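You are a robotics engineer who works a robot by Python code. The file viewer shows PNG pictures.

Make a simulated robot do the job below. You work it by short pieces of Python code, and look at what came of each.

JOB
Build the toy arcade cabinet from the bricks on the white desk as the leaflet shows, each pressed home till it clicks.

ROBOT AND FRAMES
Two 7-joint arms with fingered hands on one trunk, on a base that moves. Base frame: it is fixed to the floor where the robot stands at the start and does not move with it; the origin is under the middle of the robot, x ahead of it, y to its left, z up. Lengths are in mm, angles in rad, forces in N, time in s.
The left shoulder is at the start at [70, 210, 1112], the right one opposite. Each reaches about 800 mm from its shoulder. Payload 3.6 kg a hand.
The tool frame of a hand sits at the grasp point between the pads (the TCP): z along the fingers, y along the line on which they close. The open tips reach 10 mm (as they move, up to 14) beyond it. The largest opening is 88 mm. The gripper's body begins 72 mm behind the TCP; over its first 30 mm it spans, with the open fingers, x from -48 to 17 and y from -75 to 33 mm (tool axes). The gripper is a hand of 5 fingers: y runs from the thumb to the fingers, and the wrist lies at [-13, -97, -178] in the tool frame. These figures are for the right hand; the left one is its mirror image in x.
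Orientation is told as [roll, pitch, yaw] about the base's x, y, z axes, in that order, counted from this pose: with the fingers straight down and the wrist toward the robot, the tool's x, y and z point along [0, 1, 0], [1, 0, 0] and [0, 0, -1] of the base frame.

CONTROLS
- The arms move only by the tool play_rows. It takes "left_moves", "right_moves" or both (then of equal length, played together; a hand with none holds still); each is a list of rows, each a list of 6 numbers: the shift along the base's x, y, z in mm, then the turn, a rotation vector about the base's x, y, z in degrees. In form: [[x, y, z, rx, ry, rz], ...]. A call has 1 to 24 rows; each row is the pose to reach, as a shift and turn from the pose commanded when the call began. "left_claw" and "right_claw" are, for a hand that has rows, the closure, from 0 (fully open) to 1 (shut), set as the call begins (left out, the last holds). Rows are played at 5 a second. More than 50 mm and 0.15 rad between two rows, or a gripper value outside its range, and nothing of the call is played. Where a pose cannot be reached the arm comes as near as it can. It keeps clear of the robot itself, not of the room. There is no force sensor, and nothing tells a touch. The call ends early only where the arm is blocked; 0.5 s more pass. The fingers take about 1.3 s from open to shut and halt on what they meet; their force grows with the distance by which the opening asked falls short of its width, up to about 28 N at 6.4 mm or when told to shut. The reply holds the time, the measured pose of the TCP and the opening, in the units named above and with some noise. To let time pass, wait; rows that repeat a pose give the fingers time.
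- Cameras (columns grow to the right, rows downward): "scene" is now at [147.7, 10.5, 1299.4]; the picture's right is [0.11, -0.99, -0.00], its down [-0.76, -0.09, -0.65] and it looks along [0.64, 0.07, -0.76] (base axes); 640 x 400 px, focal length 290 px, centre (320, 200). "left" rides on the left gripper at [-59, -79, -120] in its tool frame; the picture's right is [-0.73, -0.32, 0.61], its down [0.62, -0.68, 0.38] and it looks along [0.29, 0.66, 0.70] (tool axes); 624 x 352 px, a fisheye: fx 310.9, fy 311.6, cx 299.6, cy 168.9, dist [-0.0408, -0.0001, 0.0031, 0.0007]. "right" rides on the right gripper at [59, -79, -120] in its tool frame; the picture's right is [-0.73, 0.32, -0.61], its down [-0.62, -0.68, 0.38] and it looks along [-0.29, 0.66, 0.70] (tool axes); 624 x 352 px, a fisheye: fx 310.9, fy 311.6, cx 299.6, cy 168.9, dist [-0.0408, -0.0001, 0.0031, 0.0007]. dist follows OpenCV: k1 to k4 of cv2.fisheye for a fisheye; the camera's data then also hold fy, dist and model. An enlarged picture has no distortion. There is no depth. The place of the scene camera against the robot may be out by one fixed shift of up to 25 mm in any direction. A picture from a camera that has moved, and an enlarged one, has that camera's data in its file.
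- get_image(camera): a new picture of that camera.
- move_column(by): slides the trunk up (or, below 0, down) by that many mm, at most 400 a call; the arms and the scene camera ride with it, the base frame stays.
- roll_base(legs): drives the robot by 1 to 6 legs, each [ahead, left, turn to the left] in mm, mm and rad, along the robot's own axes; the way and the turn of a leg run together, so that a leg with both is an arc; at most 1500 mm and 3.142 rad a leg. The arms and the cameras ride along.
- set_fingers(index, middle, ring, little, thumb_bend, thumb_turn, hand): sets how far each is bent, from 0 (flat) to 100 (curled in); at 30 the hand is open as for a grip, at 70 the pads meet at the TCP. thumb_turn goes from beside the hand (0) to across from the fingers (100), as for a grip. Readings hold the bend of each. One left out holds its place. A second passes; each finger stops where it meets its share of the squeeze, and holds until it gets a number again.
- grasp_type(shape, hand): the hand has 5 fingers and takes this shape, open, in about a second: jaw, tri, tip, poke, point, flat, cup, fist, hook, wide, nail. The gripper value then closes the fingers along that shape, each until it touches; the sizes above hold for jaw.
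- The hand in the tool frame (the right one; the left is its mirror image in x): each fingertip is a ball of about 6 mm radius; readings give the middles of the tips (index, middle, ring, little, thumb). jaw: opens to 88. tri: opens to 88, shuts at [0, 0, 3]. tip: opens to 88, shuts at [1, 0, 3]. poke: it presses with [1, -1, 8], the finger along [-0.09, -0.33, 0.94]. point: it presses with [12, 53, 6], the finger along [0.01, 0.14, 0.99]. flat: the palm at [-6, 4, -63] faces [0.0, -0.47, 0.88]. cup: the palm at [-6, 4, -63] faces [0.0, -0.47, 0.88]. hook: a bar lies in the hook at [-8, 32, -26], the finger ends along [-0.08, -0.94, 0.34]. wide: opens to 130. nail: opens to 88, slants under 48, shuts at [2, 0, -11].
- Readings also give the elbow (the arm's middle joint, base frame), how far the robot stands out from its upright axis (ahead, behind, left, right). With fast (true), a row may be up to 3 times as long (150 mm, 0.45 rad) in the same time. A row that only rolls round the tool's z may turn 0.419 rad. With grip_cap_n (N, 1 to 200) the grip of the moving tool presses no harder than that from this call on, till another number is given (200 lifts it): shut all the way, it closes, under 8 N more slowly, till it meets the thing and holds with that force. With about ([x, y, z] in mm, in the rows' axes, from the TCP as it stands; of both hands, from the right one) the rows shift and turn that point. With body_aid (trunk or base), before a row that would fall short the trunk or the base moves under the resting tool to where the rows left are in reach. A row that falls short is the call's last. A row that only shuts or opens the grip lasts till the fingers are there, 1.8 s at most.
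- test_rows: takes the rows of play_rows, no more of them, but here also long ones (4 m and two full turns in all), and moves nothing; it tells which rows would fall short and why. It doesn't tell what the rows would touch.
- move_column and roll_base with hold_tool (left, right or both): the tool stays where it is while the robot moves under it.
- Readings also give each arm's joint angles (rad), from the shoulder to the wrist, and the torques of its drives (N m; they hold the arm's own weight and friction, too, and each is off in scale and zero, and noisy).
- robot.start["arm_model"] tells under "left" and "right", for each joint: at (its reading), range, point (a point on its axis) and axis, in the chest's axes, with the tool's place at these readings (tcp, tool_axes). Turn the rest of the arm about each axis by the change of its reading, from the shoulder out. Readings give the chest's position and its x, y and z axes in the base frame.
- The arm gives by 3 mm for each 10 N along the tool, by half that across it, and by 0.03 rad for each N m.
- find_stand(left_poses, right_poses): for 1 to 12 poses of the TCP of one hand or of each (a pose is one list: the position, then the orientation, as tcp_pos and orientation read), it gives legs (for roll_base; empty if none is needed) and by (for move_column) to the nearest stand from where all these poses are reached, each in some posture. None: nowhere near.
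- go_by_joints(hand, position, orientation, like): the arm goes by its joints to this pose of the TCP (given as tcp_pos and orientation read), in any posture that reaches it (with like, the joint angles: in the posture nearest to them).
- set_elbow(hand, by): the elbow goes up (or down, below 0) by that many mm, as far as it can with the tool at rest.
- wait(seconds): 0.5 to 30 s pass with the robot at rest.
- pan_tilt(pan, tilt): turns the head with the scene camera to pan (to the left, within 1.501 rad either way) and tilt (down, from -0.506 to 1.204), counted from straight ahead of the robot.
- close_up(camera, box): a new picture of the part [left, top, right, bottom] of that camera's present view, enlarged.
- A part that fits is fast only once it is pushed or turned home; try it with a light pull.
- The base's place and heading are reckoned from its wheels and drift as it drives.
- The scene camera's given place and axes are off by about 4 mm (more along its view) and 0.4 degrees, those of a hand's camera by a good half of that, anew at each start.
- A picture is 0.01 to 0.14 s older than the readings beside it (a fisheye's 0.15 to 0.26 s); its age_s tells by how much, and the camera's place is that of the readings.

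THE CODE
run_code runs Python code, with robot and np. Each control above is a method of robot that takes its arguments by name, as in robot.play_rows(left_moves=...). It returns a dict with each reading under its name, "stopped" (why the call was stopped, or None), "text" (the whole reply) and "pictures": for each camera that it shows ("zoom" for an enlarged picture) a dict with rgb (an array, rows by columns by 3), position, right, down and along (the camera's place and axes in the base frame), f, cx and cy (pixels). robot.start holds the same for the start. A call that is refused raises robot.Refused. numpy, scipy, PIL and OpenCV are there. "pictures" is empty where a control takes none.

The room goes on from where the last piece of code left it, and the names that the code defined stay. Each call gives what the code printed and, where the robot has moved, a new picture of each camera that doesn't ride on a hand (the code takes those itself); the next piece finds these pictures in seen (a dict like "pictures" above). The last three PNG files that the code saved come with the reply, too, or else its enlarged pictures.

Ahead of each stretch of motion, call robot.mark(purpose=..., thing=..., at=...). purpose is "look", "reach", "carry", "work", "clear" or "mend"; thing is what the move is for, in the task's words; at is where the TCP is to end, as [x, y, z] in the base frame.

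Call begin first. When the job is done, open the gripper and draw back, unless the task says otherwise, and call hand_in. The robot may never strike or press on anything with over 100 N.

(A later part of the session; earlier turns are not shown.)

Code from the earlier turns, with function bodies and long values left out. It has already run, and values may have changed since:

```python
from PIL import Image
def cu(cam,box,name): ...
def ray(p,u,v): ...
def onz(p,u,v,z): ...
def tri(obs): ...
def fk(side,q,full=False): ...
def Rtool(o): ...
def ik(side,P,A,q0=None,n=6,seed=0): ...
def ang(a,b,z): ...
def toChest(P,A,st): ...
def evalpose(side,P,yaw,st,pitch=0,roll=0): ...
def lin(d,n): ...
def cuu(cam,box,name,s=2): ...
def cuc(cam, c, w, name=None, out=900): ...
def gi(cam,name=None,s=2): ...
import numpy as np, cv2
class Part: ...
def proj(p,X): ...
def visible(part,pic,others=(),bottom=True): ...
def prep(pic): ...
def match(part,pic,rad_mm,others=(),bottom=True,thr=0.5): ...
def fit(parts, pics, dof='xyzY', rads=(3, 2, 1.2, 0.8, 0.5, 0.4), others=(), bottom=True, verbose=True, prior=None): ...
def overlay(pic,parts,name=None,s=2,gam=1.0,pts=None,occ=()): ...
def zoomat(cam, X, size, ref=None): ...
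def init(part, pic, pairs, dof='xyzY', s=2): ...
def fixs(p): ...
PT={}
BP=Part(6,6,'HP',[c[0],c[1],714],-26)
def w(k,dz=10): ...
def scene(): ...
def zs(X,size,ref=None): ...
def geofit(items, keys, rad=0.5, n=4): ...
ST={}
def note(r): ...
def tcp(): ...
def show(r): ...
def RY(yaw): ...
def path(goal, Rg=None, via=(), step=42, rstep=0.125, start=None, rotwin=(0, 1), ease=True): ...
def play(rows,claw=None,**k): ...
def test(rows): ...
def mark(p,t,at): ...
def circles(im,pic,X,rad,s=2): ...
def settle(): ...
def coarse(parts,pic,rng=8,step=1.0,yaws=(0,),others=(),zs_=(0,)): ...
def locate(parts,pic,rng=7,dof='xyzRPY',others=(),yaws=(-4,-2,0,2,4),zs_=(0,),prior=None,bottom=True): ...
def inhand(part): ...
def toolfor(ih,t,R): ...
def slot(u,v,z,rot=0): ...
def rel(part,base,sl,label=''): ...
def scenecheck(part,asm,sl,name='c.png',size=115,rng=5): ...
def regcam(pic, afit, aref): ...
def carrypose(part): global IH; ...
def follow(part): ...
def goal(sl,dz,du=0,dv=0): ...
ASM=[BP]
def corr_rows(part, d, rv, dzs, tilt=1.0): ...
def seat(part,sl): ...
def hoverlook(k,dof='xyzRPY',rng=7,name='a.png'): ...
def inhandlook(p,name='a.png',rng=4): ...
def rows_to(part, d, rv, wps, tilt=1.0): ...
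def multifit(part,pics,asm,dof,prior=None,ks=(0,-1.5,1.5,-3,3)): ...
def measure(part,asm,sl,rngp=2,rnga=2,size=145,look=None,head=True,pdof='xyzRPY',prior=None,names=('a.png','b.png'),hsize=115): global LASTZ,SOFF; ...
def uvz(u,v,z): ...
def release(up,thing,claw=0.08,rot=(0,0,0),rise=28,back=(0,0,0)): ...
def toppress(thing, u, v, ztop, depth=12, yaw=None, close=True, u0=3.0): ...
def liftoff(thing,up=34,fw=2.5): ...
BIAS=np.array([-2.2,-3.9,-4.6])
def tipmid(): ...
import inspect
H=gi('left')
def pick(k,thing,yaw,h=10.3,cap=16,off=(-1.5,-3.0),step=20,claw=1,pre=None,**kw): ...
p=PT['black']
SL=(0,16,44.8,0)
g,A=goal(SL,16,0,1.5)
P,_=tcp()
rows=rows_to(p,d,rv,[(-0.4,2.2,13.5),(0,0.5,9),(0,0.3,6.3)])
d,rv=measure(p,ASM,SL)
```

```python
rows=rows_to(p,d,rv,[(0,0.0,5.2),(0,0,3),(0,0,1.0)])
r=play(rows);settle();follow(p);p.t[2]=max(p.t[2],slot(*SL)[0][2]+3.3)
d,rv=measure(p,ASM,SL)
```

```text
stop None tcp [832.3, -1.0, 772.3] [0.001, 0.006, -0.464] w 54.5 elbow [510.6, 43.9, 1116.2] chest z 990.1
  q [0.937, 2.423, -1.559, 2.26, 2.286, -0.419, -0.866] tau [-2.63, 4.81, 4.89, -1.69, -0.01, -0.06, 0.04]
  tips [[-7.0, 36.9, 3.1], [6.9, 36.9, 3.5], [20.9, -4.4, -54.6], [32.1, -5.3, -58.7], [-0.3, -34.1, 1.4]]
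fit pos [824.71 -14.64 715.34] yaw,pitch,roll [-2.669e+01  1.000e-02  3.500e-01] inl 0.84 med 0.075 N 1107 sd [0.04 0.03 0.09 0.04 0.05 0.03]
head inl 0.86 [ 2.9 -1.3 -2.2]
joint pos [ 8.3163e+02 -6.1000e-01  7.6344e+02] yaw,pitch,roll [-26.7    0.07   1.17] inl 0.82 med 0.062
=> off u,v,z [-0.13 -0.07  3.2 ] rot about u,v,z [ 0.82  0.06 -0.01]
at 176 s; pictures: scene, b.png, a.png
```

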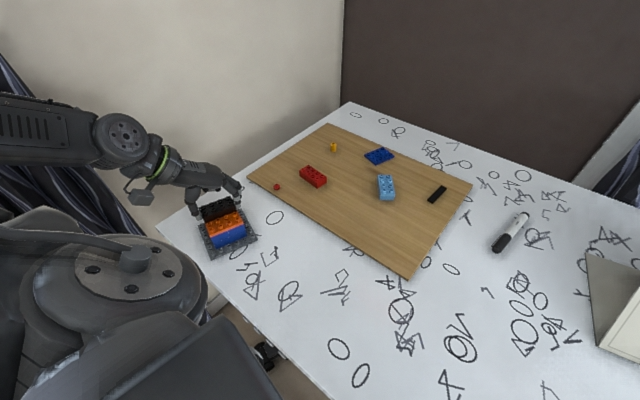

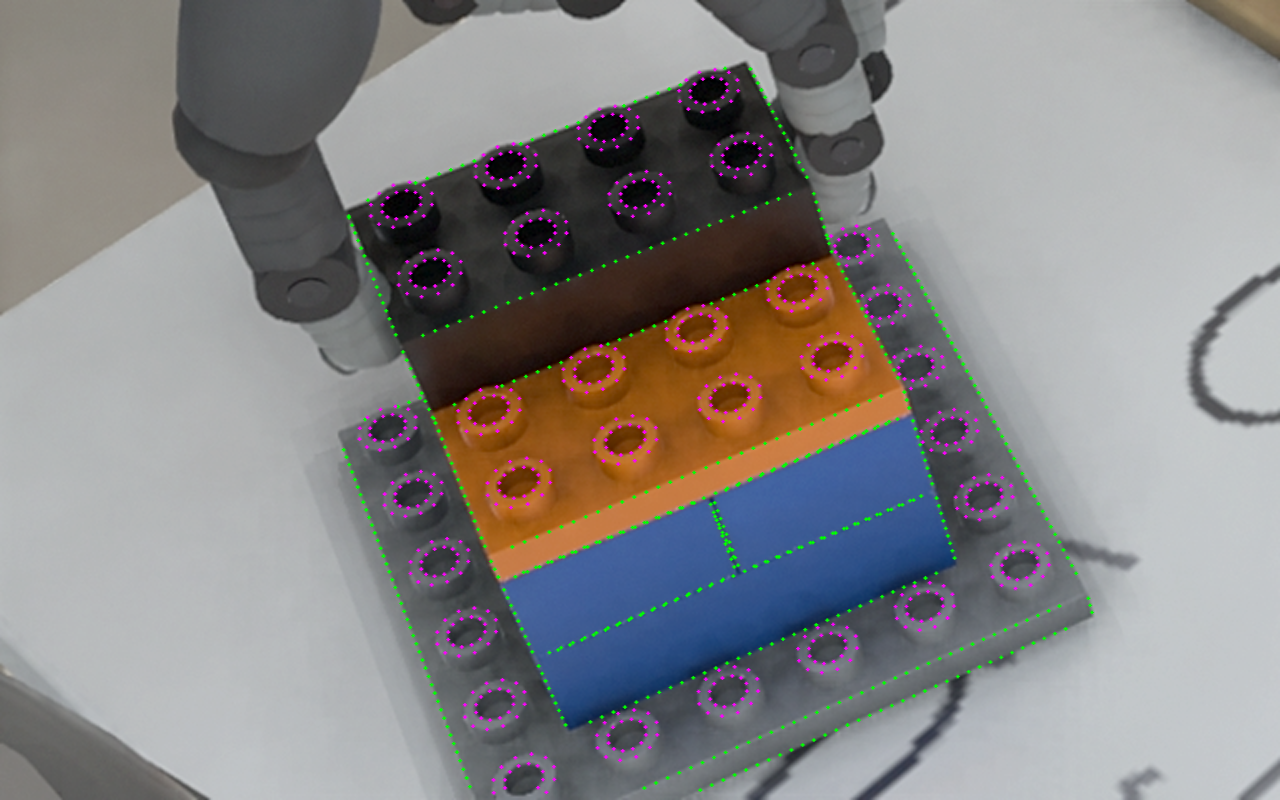

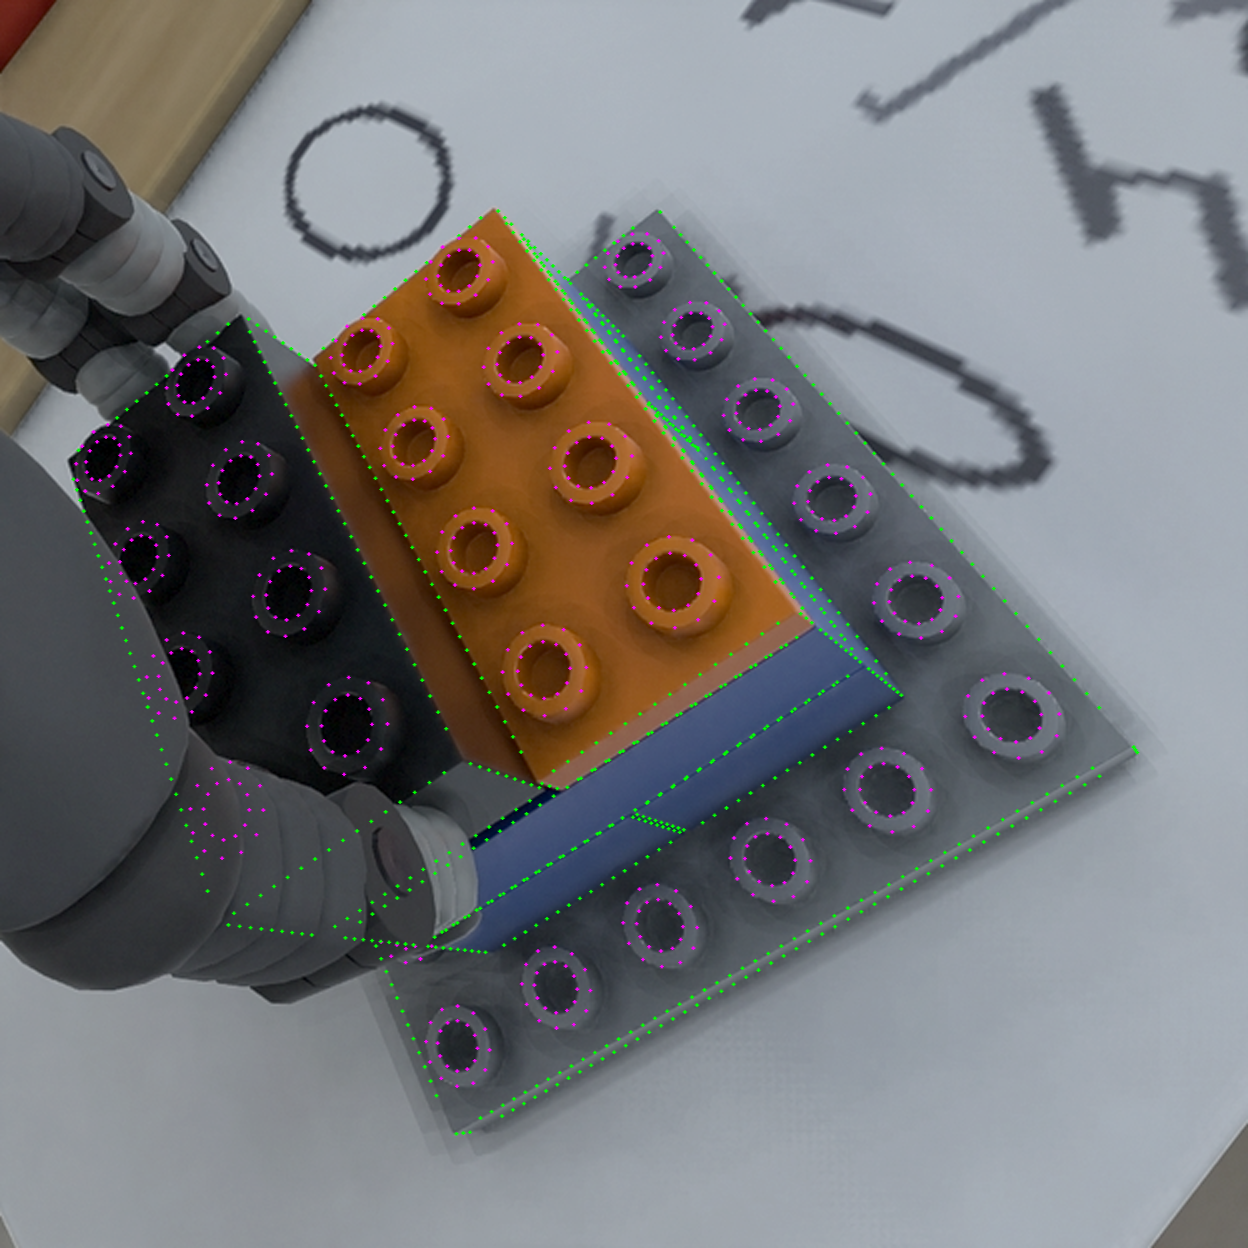

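```python
P0,_=tcp();mark('work','black brick',P0-[0,0,3.2])
r=play([[0,0,z,0,0,0] for z in (-1.5,-5,-9,-13,-16.5)],claw=1,grip_cap_n=28);r=settle();show(r)
GIVE=tcp()[0][2]-(P0[2]-1.2-16.5);print('give',GIVE)
p.t=slot(*SL)[0]+[0,0,1];d,rv=measure(p,ASM,SL,rngp=3)
```

```text
stop None tcp [833.6, -1.3, 765.1] [0.005, 0.0, -0.47] w 48.9 elbow [513.8, 50.3, 1107.1] chest z 990.9
  q [0.956, 2.402, -1.595, 2.25, 2.274, -0.4, -0.883] tau [-5.49, 1.36, -0.71, -0.77, -0.75, -1.2, -0.16]
  tips [[-6.8, 35.3, 3.0], [9.0, 35.7, 2.2], [20.9, -4.4, -54.6], [32.1, -5.3, -58.7], [0.8, -33.5, 2.0]]
stop None tcp [833.6, -1.8, 763.9] [0.004, -0.003, -0.47] w 48.8 elbow [512.7, 49.3, 1110.0] chest z 990.8
  q [0.958, 2.4, -1.597, 2.248, 2.274, -0.4, -0.885] tau [-5.98, 1.27, -0.86, -0.83, -0.87, -0.94, -0.16]
  tips [[-6.8, 35.3, 3.0], [9.0, 35.7, 2.2], [20.9, -4.4, -54.6], [32.1, -5.3, -58.7], [-0.7, -34.2, 0.9]]
give 9.300000000000068
fit pos [826.81 -14.72 714.67] yaw,pitch,roll [-26.62  -0.09   0.22] inl 0.85 med 0.073 N 1078 sd [0.04 0.03 0.09 0.04 0.06 0.03]
head inl 0.85 [ 1.  -0.9 -1.8]
joint pos [ 8.3374e+02 -5.3000e-01  7.5939e+02] yaw,pitch,roll [-26.7    0.05   0.12] inl 0.77 med 0.079
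=> off u,v,z [-0.09 -0.04 -0.13] rot about u,v,z [-0.1   0.14 -0.08]
at 178 s; pictures: scene, b.png, a.png
```

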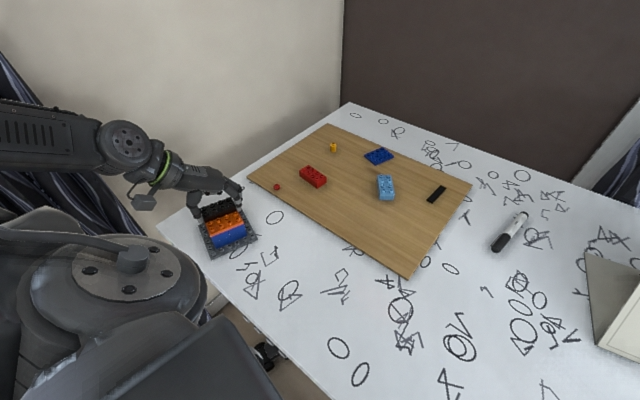

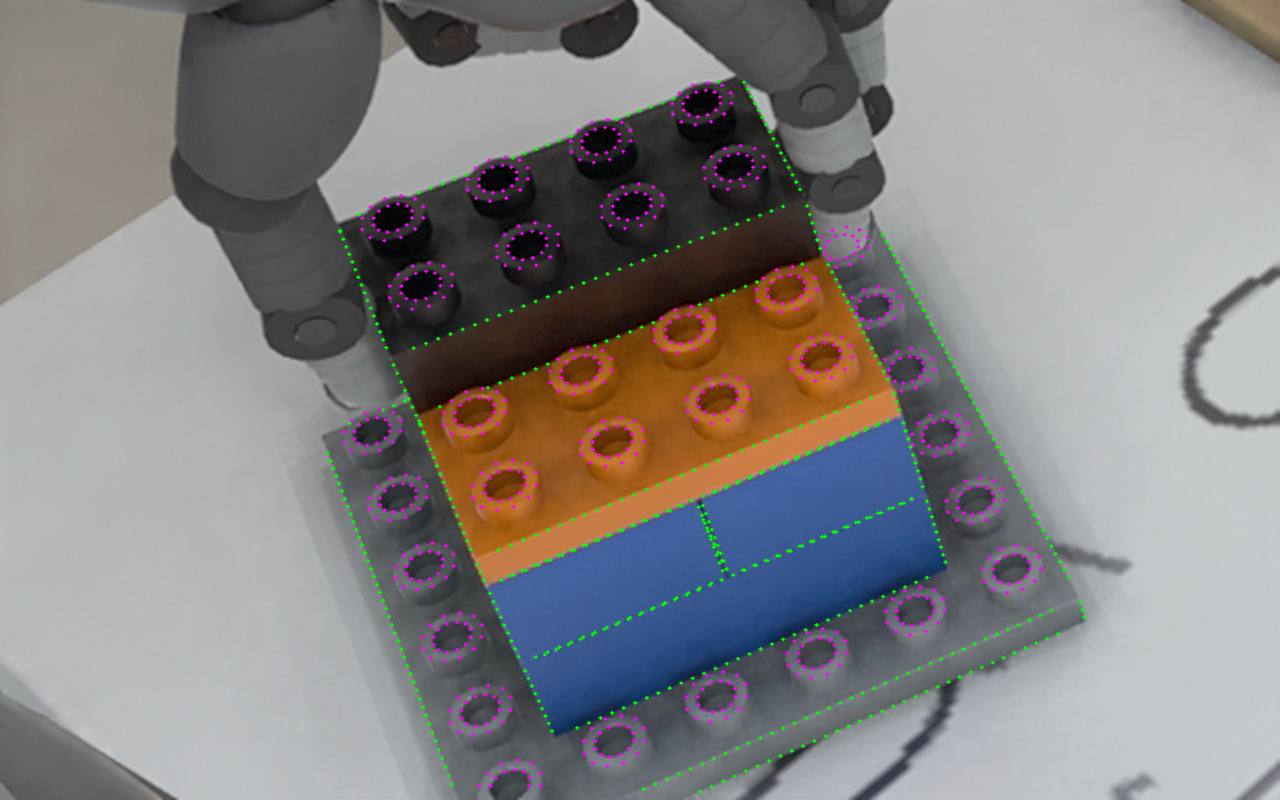

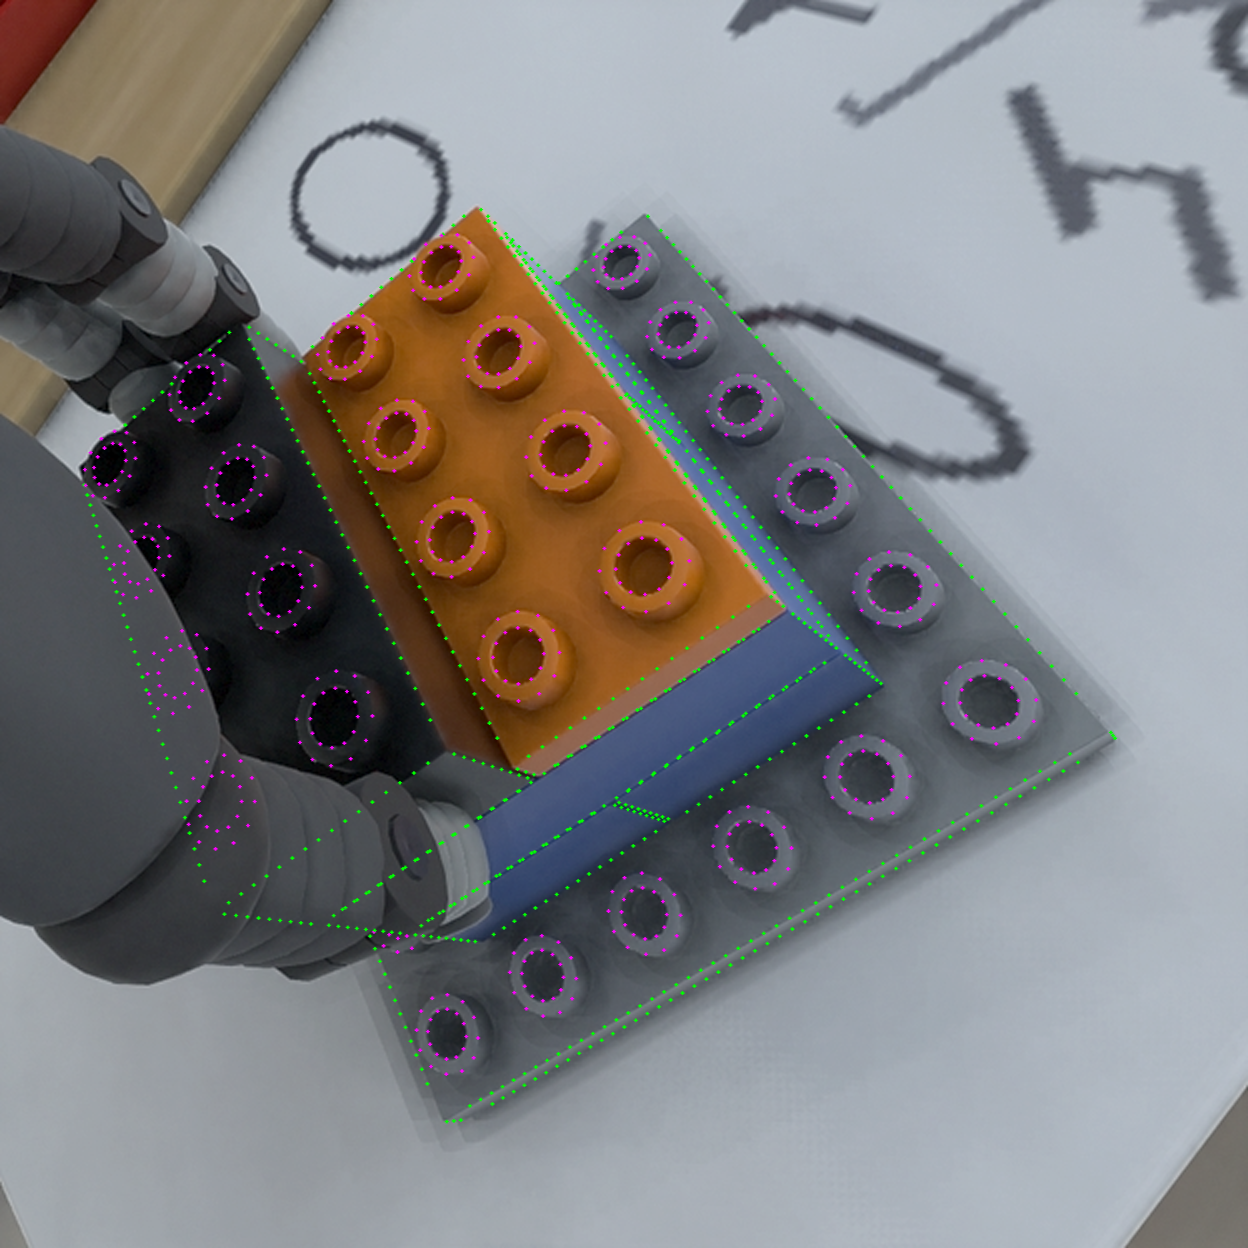

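```python
seat(p,SL)
q=PT['redr'];print(q.t,q.H,q.half)
z=zs(q.t,110);overlay(z,[q],'a.png')
H=gi('left','c.png')
z2=zoomat('left',q.t,110,H);overlay(z2,[q],'b.png',gam=0.8)
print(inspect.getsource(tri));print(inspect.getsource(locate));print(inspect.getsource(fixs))
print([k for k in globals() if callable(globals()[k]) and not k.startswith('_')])
```

```text
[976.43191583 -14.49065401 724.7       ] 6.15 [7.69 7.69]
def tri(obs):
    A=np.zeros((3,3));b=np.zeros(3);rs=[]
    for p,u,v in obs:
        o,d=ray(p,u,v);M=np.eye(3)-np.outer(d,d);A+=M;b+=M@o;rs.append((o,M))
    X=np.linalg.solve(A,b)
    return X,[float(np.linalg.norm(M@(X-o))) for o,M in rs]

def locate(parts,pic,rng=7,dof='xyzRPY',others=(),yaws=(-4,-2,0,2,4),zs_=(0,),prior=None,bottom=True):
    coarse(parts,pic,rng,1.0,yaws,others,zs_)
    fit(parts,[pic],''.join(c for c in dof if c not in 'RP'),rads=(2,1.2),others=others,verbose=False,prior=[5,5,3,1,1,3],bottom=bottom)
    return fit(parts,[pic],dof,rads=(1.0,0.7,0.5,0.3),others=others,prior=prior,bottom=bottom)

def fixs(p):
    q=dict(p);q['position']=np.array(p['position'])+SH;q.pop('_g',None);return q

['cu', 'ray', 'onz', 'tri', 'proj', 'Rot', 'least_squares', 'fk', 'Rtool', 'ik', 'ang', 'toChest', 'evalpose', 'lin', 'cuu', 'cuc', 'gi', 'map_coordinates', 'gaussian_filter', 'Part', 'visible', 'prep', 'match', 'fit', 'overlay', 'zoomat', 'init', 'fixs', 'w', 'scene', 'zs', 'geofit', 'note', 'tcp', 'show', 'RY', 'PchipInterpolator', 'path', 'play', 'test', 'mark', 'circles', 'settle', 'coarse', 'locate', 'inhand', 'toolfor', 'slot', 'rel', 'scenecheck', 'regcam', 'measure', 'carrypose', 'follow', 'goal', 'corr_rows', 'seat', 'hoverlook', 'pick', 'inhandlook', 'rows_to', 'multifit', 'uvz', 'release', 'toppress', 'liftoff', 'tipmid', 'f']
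at 178 s; pictures: a.png, c.png, b.png
```

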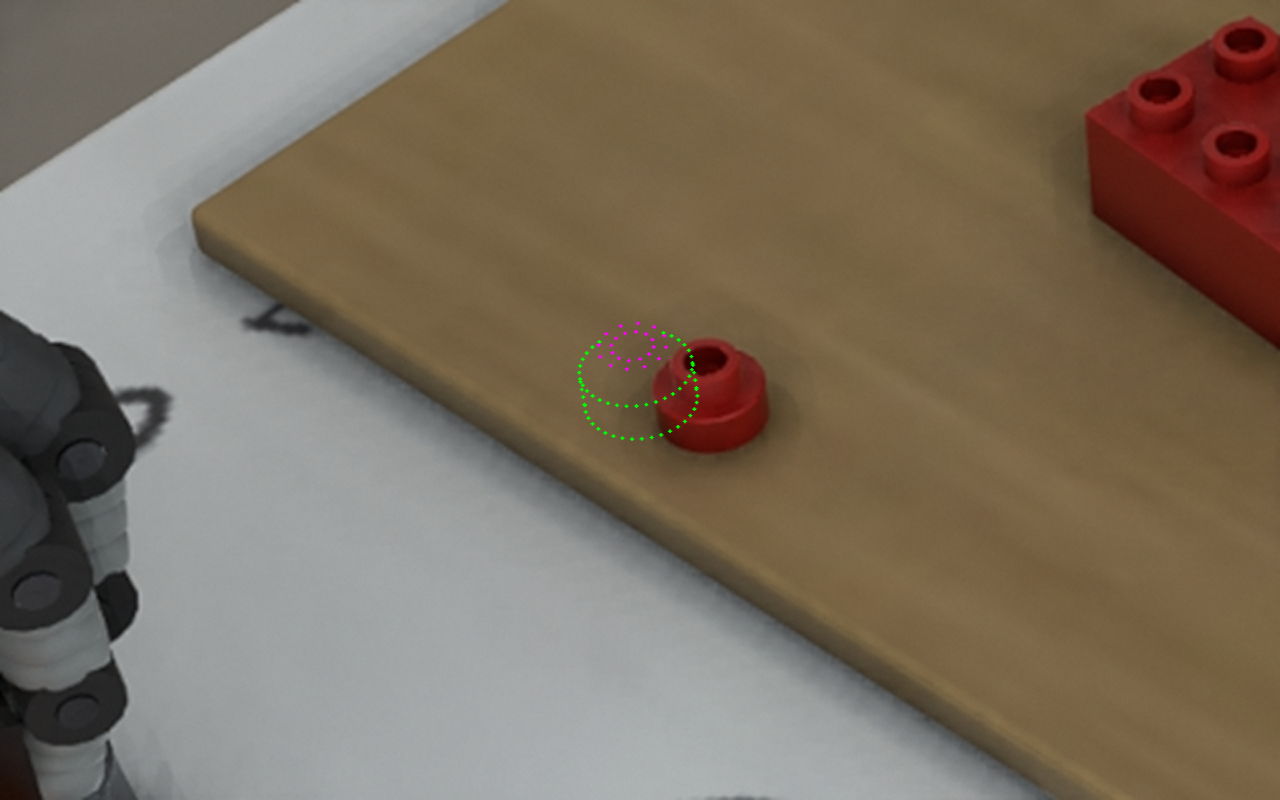

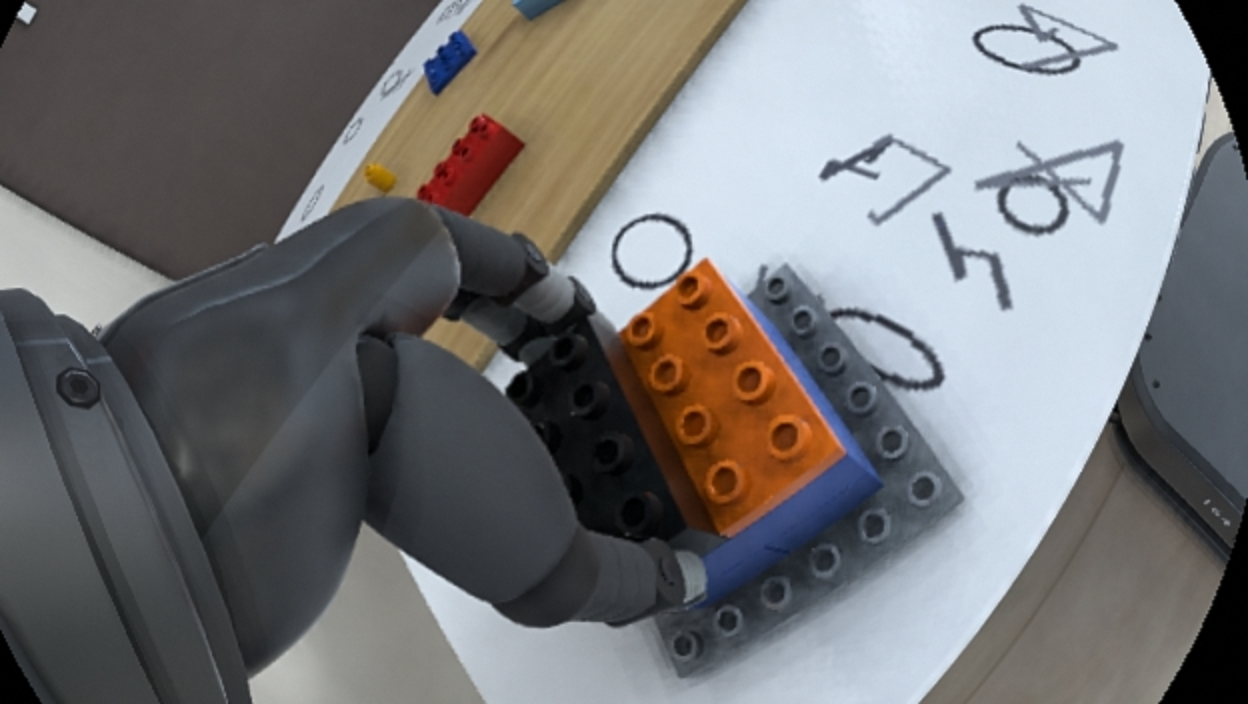

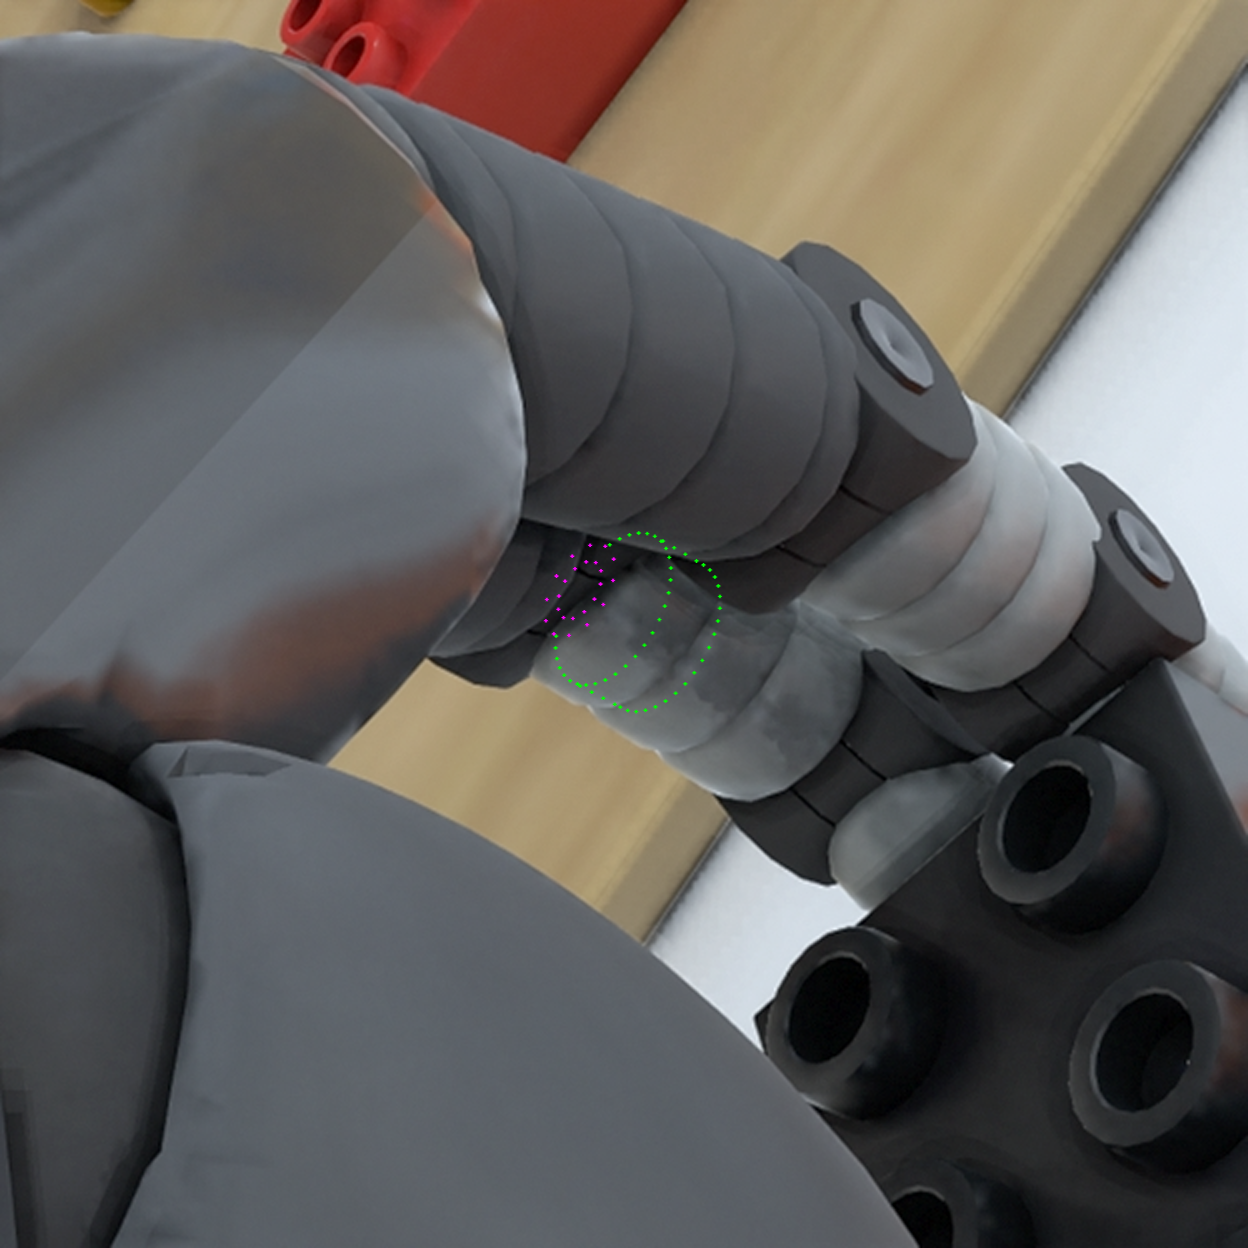

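```python
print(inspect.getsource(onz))
zz=724.5
a=onz(z,200/2,213/2,zz);b=onz(z,1060/2,777/2,zz);print(a,b,np.degrees(np.arctan2(*(b-a)[1::-1])))
q2=q.copy();locate(q2,z,rng=12,dof='xy',yaws=(0,))
n=np.cross((b-a)/np.linalg.norm(b-a),[0,0,1]);print('dist from edge',(q2.t-a)@n)
for k in ('red','lblue','yellow'):
    w_=PT[k].copy();zz_=zs(w_.t,100);t0=w_.t.copy();locate(w_,zz_,rng=10,dof='xy',yaws=(0,));print(k,'head-hand',(w_.t-t0).round(1))
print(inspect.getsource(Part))
```

```text
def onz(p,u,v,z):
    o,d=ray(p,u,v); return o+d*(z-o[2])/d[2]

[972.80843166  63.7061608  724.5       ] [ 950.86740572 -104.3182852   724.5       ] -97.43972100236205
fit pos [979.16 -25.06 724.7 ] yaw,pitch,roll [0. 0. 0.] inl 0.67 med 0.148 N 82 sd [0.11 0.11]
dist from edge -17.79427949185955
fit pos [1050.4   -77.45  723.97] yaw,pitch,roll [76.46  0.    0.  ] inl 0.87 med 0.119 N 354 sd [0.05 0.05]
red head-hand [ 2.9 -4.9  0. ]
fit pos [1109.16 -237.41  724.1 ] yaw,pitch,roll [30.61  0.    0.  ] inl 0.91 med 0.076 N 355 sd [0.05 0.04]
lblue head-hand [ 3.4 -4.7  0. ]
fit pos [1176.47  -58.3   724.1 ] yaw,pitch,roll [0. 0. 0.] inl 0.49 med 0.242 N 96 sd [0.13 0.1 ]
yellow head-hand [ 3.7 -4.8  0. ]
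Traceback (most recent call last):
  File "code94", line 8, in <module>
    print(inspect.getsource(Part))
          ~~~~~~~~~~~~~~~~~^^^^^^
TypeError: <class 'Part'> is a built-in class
at 178 s; pictures: 552_zoom.png, 554_zoom.png, 556_zoom.png
```

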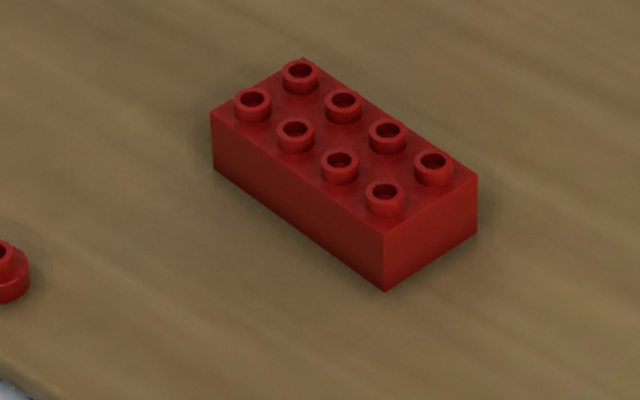

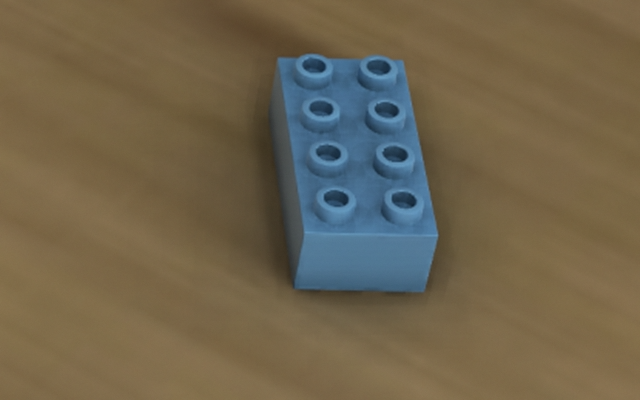

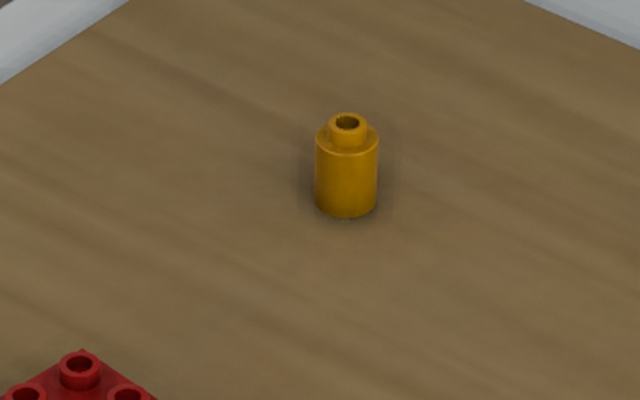

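```python
q=PT['redr'];q.t=np.array([976.5,-19.5,724.3])
r=release(GIVE,'black brick',claw=0.06,rise=34)
if not r['stopped']:
    YAWP=-68;A=RY(YAWP);g=q.t-A@np.array([-4,-4.5,0]);g[2]=757
    mark('reach','red round plate',g);P,_=tcp()
    rows=path(g,A,via=[P+[30,-3,8],[940,-16,785]],rotwin=(0.1,0.9),step=36)
    if test(rows):
        r=play(rows)
        r=note(robot.grasp_type(shape='nail',hand='left'));show(r)
        hoverlook('redr',dof='xy');gi('left','c.png')
        zc=zs(BP.t+[0,0,35],130);Image.fromarray(zc['rgb']).resize((1280,800)).save('b.png')
```

```text
stop None tcp [833.8, -0.6, 765.9] [-0.002, 0.002, -0.474] w 48.2 elbow [514.8, 48.9, 1112.1] chest z 990.6
  q [0.939, 2.409, -1.58, 2.251, 2.306, -0.407, -0.904] tau [-2.68, 5.77, 5.17, -1.53, -0.02, 0.36, -0.07]
  tips [[-6.8, 35.3, 3.0], [8.2, 36.1, 3.0], [20.9, -4.4, -54.6], [32.1, -5.3, -58.7], [-0.7, -34.2, 0.9]]
stop None tcp [832.8, -0.5, 797.6] [-0.003, 0.006, -0.471] w 81.0 elbow [499.1, 35.4, 1126.1] chest z 990.7
  q [0.937, 2.473, -1.487, 2.267, 2.334, -0.49, -0.869] tau [-1.21, 5.22, 6.15, -2.07, 0.33, 0.29, 0.03]
  tips [[-6.4, 46.8, 3.2], [7.1, 46.9, 3.9], [20.6, -5.8, -46.0], [29.9, -5.1, -51.6], [0.0, -47.9, 2.0]]
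every row is in reach
left fingertips at the last pose, as now bent (base frame): [[994.0, -68.0, 754.0], [1007.0, -63.0, 753.0], [1000.0, -8.0, 803.0], [1008.0, -5.0, 809.0], [965.0, 23.0, 755.0]]
stop None tcp [983.3, -21.1, 757.1] [0.0, 0.0, -1.183] w 81.0 elbow [678.3, 83.2, 1021.6] chest z 991.0
  q [0.979, 1.77, -1.279, 1.63, 2.325, -1.019, -1.323] tau [5.45, 7.19, 7.44, -0.67, 0.57, 0.18, -0.01]
  tips [[-6.4, 46.8, 3.2], [6.9, 47.2, 2.6], [20.6, -5.8, -46.0], [29.9, -5.1, -51.6], [0.0, -47.9, 2.0]]
stop None tcp [983.0, -21.3, 757.5] [0.0, 0.0, -1.183] w 82.7 elbow [676.1, 84.6, 1019.2] chest z 991.0
  q [0.979, 1.772, -1.279, 1.634, 2.325, -1.019, -1.323] tau [4.8, 6.39, 7.55, -1.22, 0.43, 0.16, 0.0]
  tips [[-1.0, 49.1, 2.6], [7.7, -3.5, -38.5], [20.6, -5.8, -46.0], [29.9, -5.1, -51.6], [-0.5, -50.7, 1.3]]
fit pos [980.02 -17.93 724.3 ] yaw,pitch,roll [0. 0. 0.] inl 0.98 med 0.055 N 87 sd [0.07 0.06]
at 185 s; pictures: scene, a.png, c.png, b.png
```

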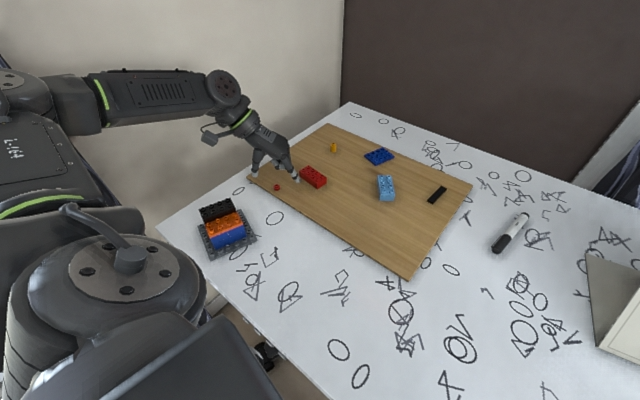

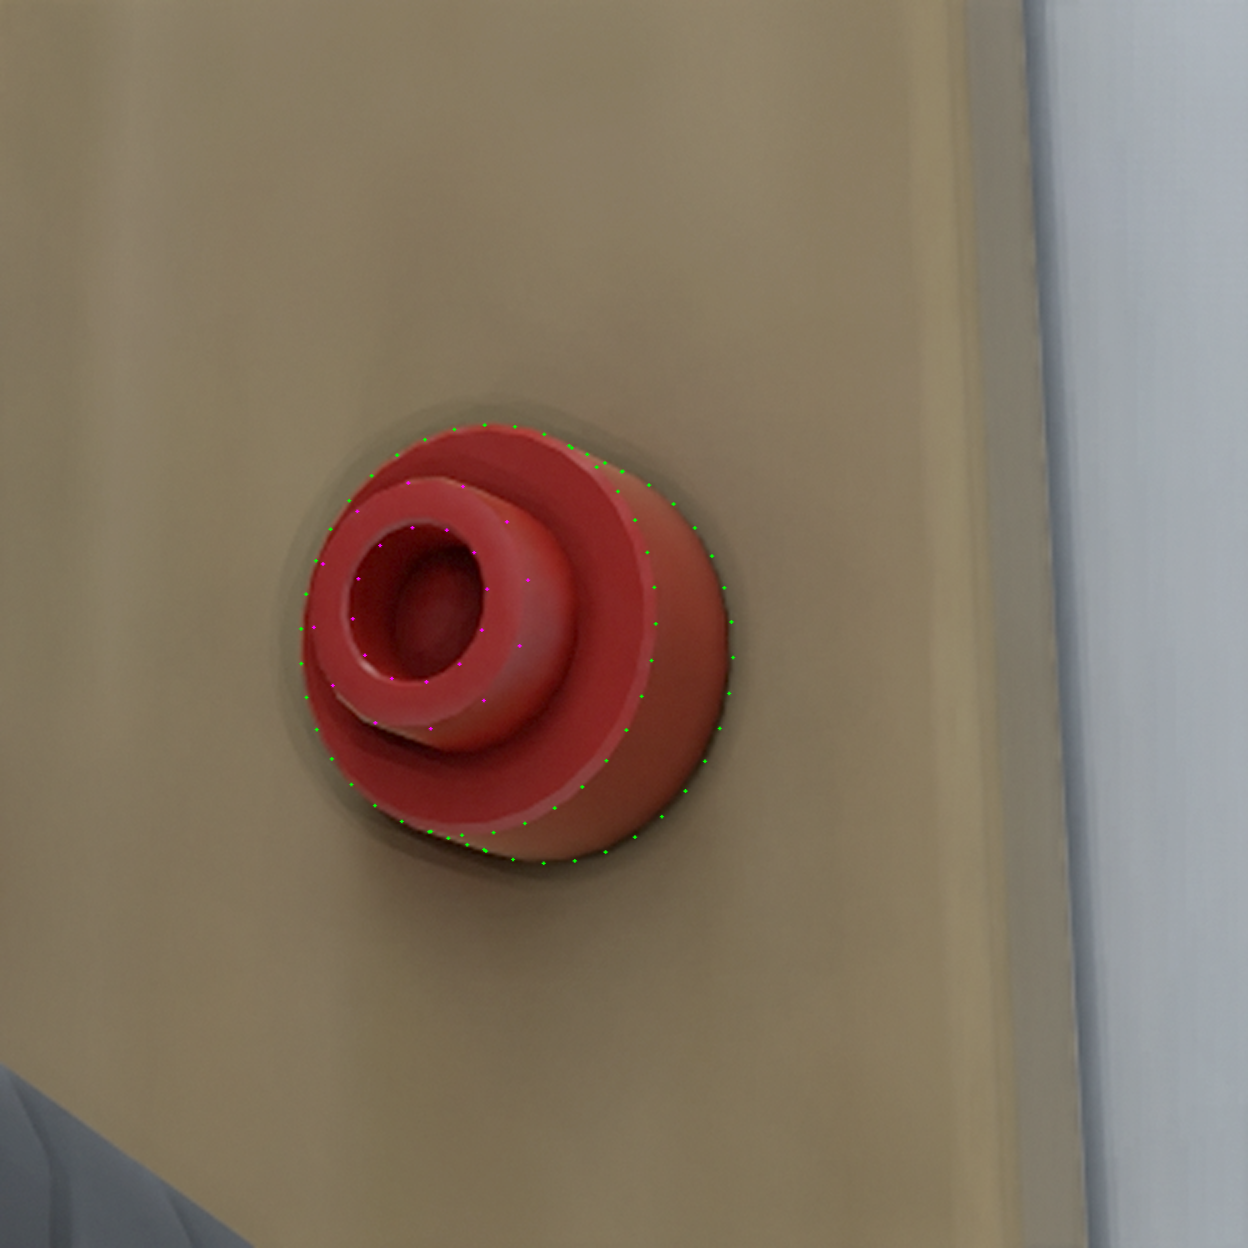

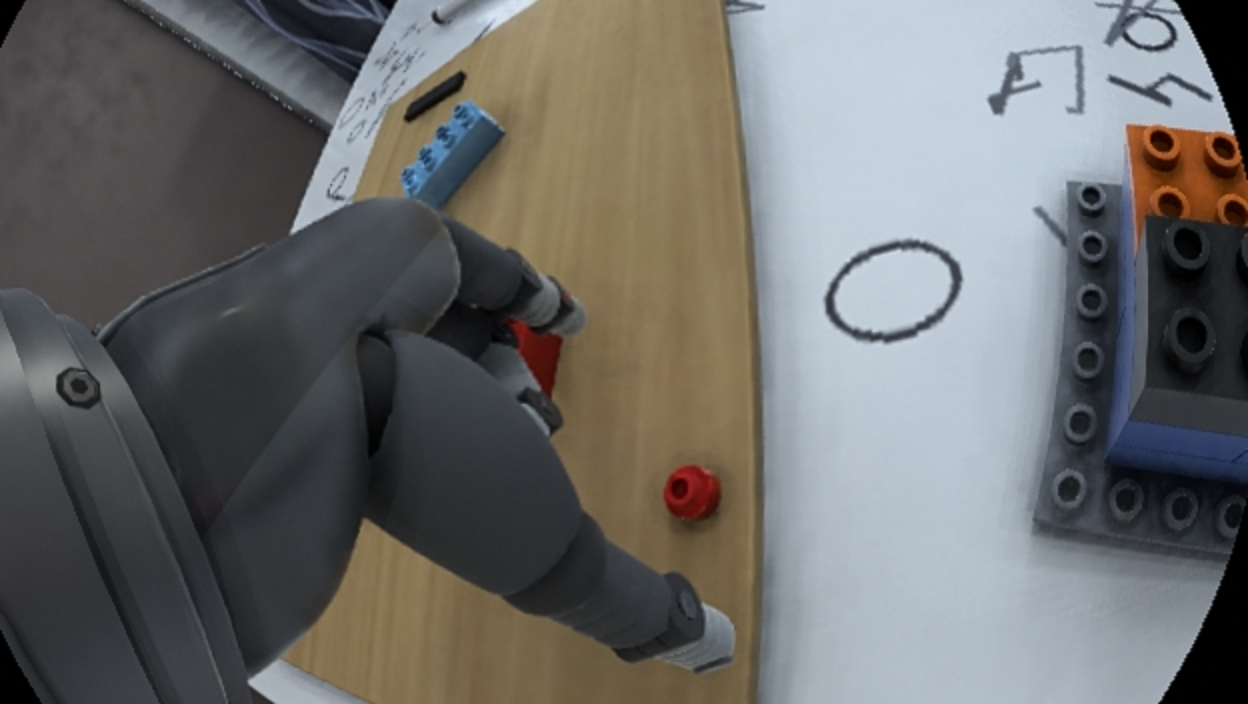

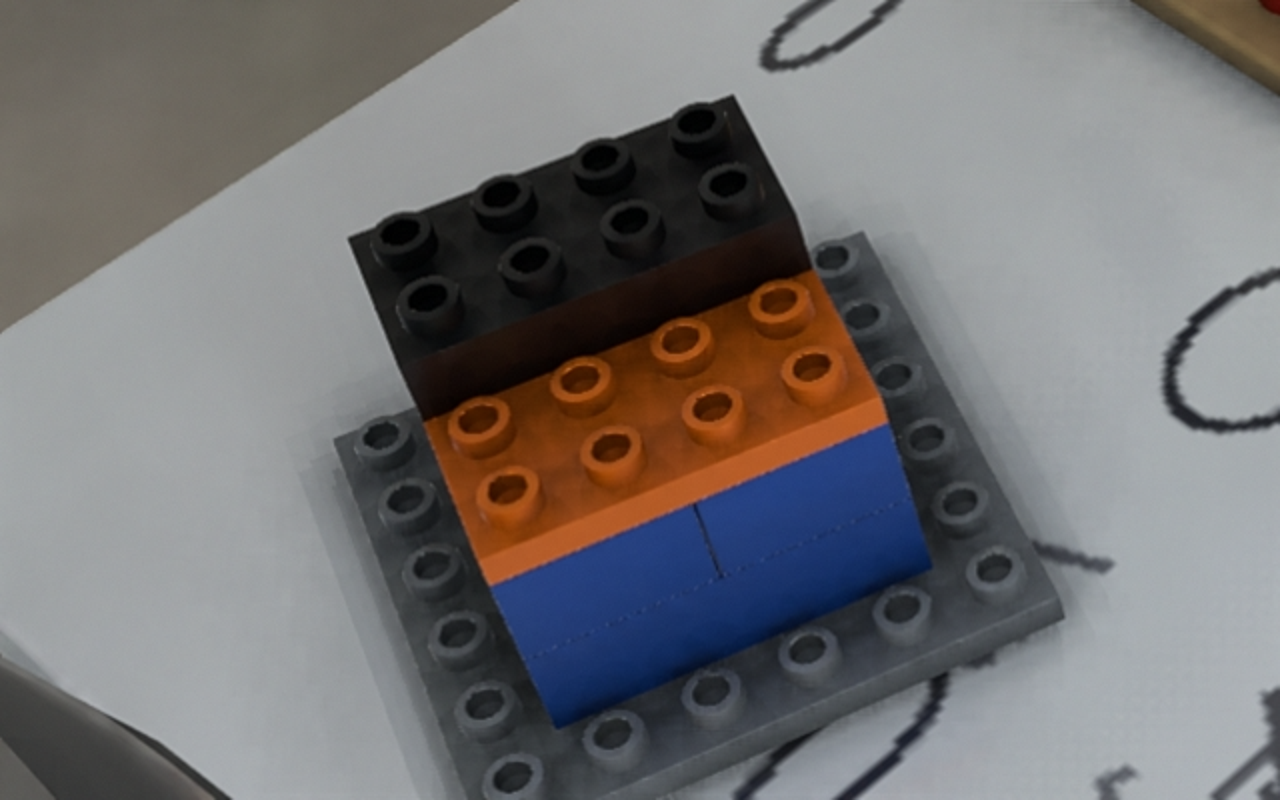

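```python
p=PT['redr'];A=RY(YAWP);g=p.t-A@np.array([-3.6,-4.3,0]);g[2]=722
mark('reach','red round plate',[g[0],g[1],713])
P,A0=tcp();dd=g-P
rows=[list(dd*[f,f,fz])+[0,0,0] for f,fz in ((0.5,0.08),(0.9,0.25),(1,0.5),(1,0.78),(1,1))]
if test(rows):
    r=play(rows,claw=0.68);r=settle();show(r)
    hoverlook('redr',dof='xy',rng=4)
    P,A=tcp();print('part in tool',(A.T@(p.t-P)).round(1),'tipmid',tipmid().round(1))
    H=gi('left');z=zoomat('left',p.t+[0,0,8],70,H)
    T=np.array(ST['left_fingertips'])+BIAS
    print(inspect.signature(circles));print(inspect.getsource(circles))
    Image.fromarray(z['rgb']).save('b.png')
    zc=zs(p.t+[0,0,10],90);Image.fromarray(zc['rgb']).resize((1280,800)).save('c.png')
```

```text
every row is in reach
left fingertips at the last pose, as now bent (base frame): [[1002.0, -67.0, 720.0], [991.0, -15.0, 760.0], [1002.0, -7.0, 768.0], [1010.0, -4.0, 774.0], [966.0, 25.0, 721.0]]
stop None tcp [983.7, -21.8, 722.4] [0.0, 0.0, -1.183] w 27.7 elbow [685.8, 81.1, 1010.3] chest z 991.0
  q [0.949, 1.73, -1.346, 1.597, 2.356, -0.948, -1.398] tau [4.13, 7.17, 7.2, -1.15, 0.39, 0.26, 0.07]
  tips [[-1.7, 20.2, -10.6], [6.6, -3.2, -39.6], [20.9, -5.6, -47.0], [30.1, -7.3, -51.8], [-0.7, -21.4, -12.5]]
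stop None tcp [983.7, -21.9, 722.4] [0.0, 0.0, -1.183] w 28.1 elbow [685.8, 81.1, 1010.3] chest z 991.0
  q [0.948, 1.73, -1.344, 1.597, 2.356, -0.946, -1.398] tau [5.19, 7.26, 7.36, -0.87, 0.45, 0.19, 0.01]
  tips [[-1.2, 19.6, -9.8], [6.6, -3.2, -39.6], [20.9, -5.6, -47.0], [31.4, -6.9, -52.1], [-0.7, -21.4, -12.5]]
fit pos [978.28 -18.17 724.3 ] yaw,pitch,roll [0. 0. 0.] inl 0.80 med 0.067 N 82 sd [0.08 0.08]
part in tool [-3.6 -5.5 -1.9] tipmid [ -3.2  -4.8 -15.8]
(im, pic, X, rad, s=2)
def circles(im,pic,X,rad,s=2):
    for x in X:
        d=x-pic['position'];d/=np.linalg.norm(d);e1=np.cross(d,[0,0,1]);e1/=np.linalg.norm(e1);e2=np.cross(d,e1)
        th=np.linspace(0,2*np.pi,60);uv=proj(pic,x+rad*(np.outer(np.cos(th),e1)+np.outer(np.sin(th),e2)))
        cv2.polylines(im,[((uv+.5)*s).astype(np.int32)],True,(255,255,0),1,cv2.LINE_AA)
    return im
at 187 s; pictures: scene, a.png, b.png, c.png
```

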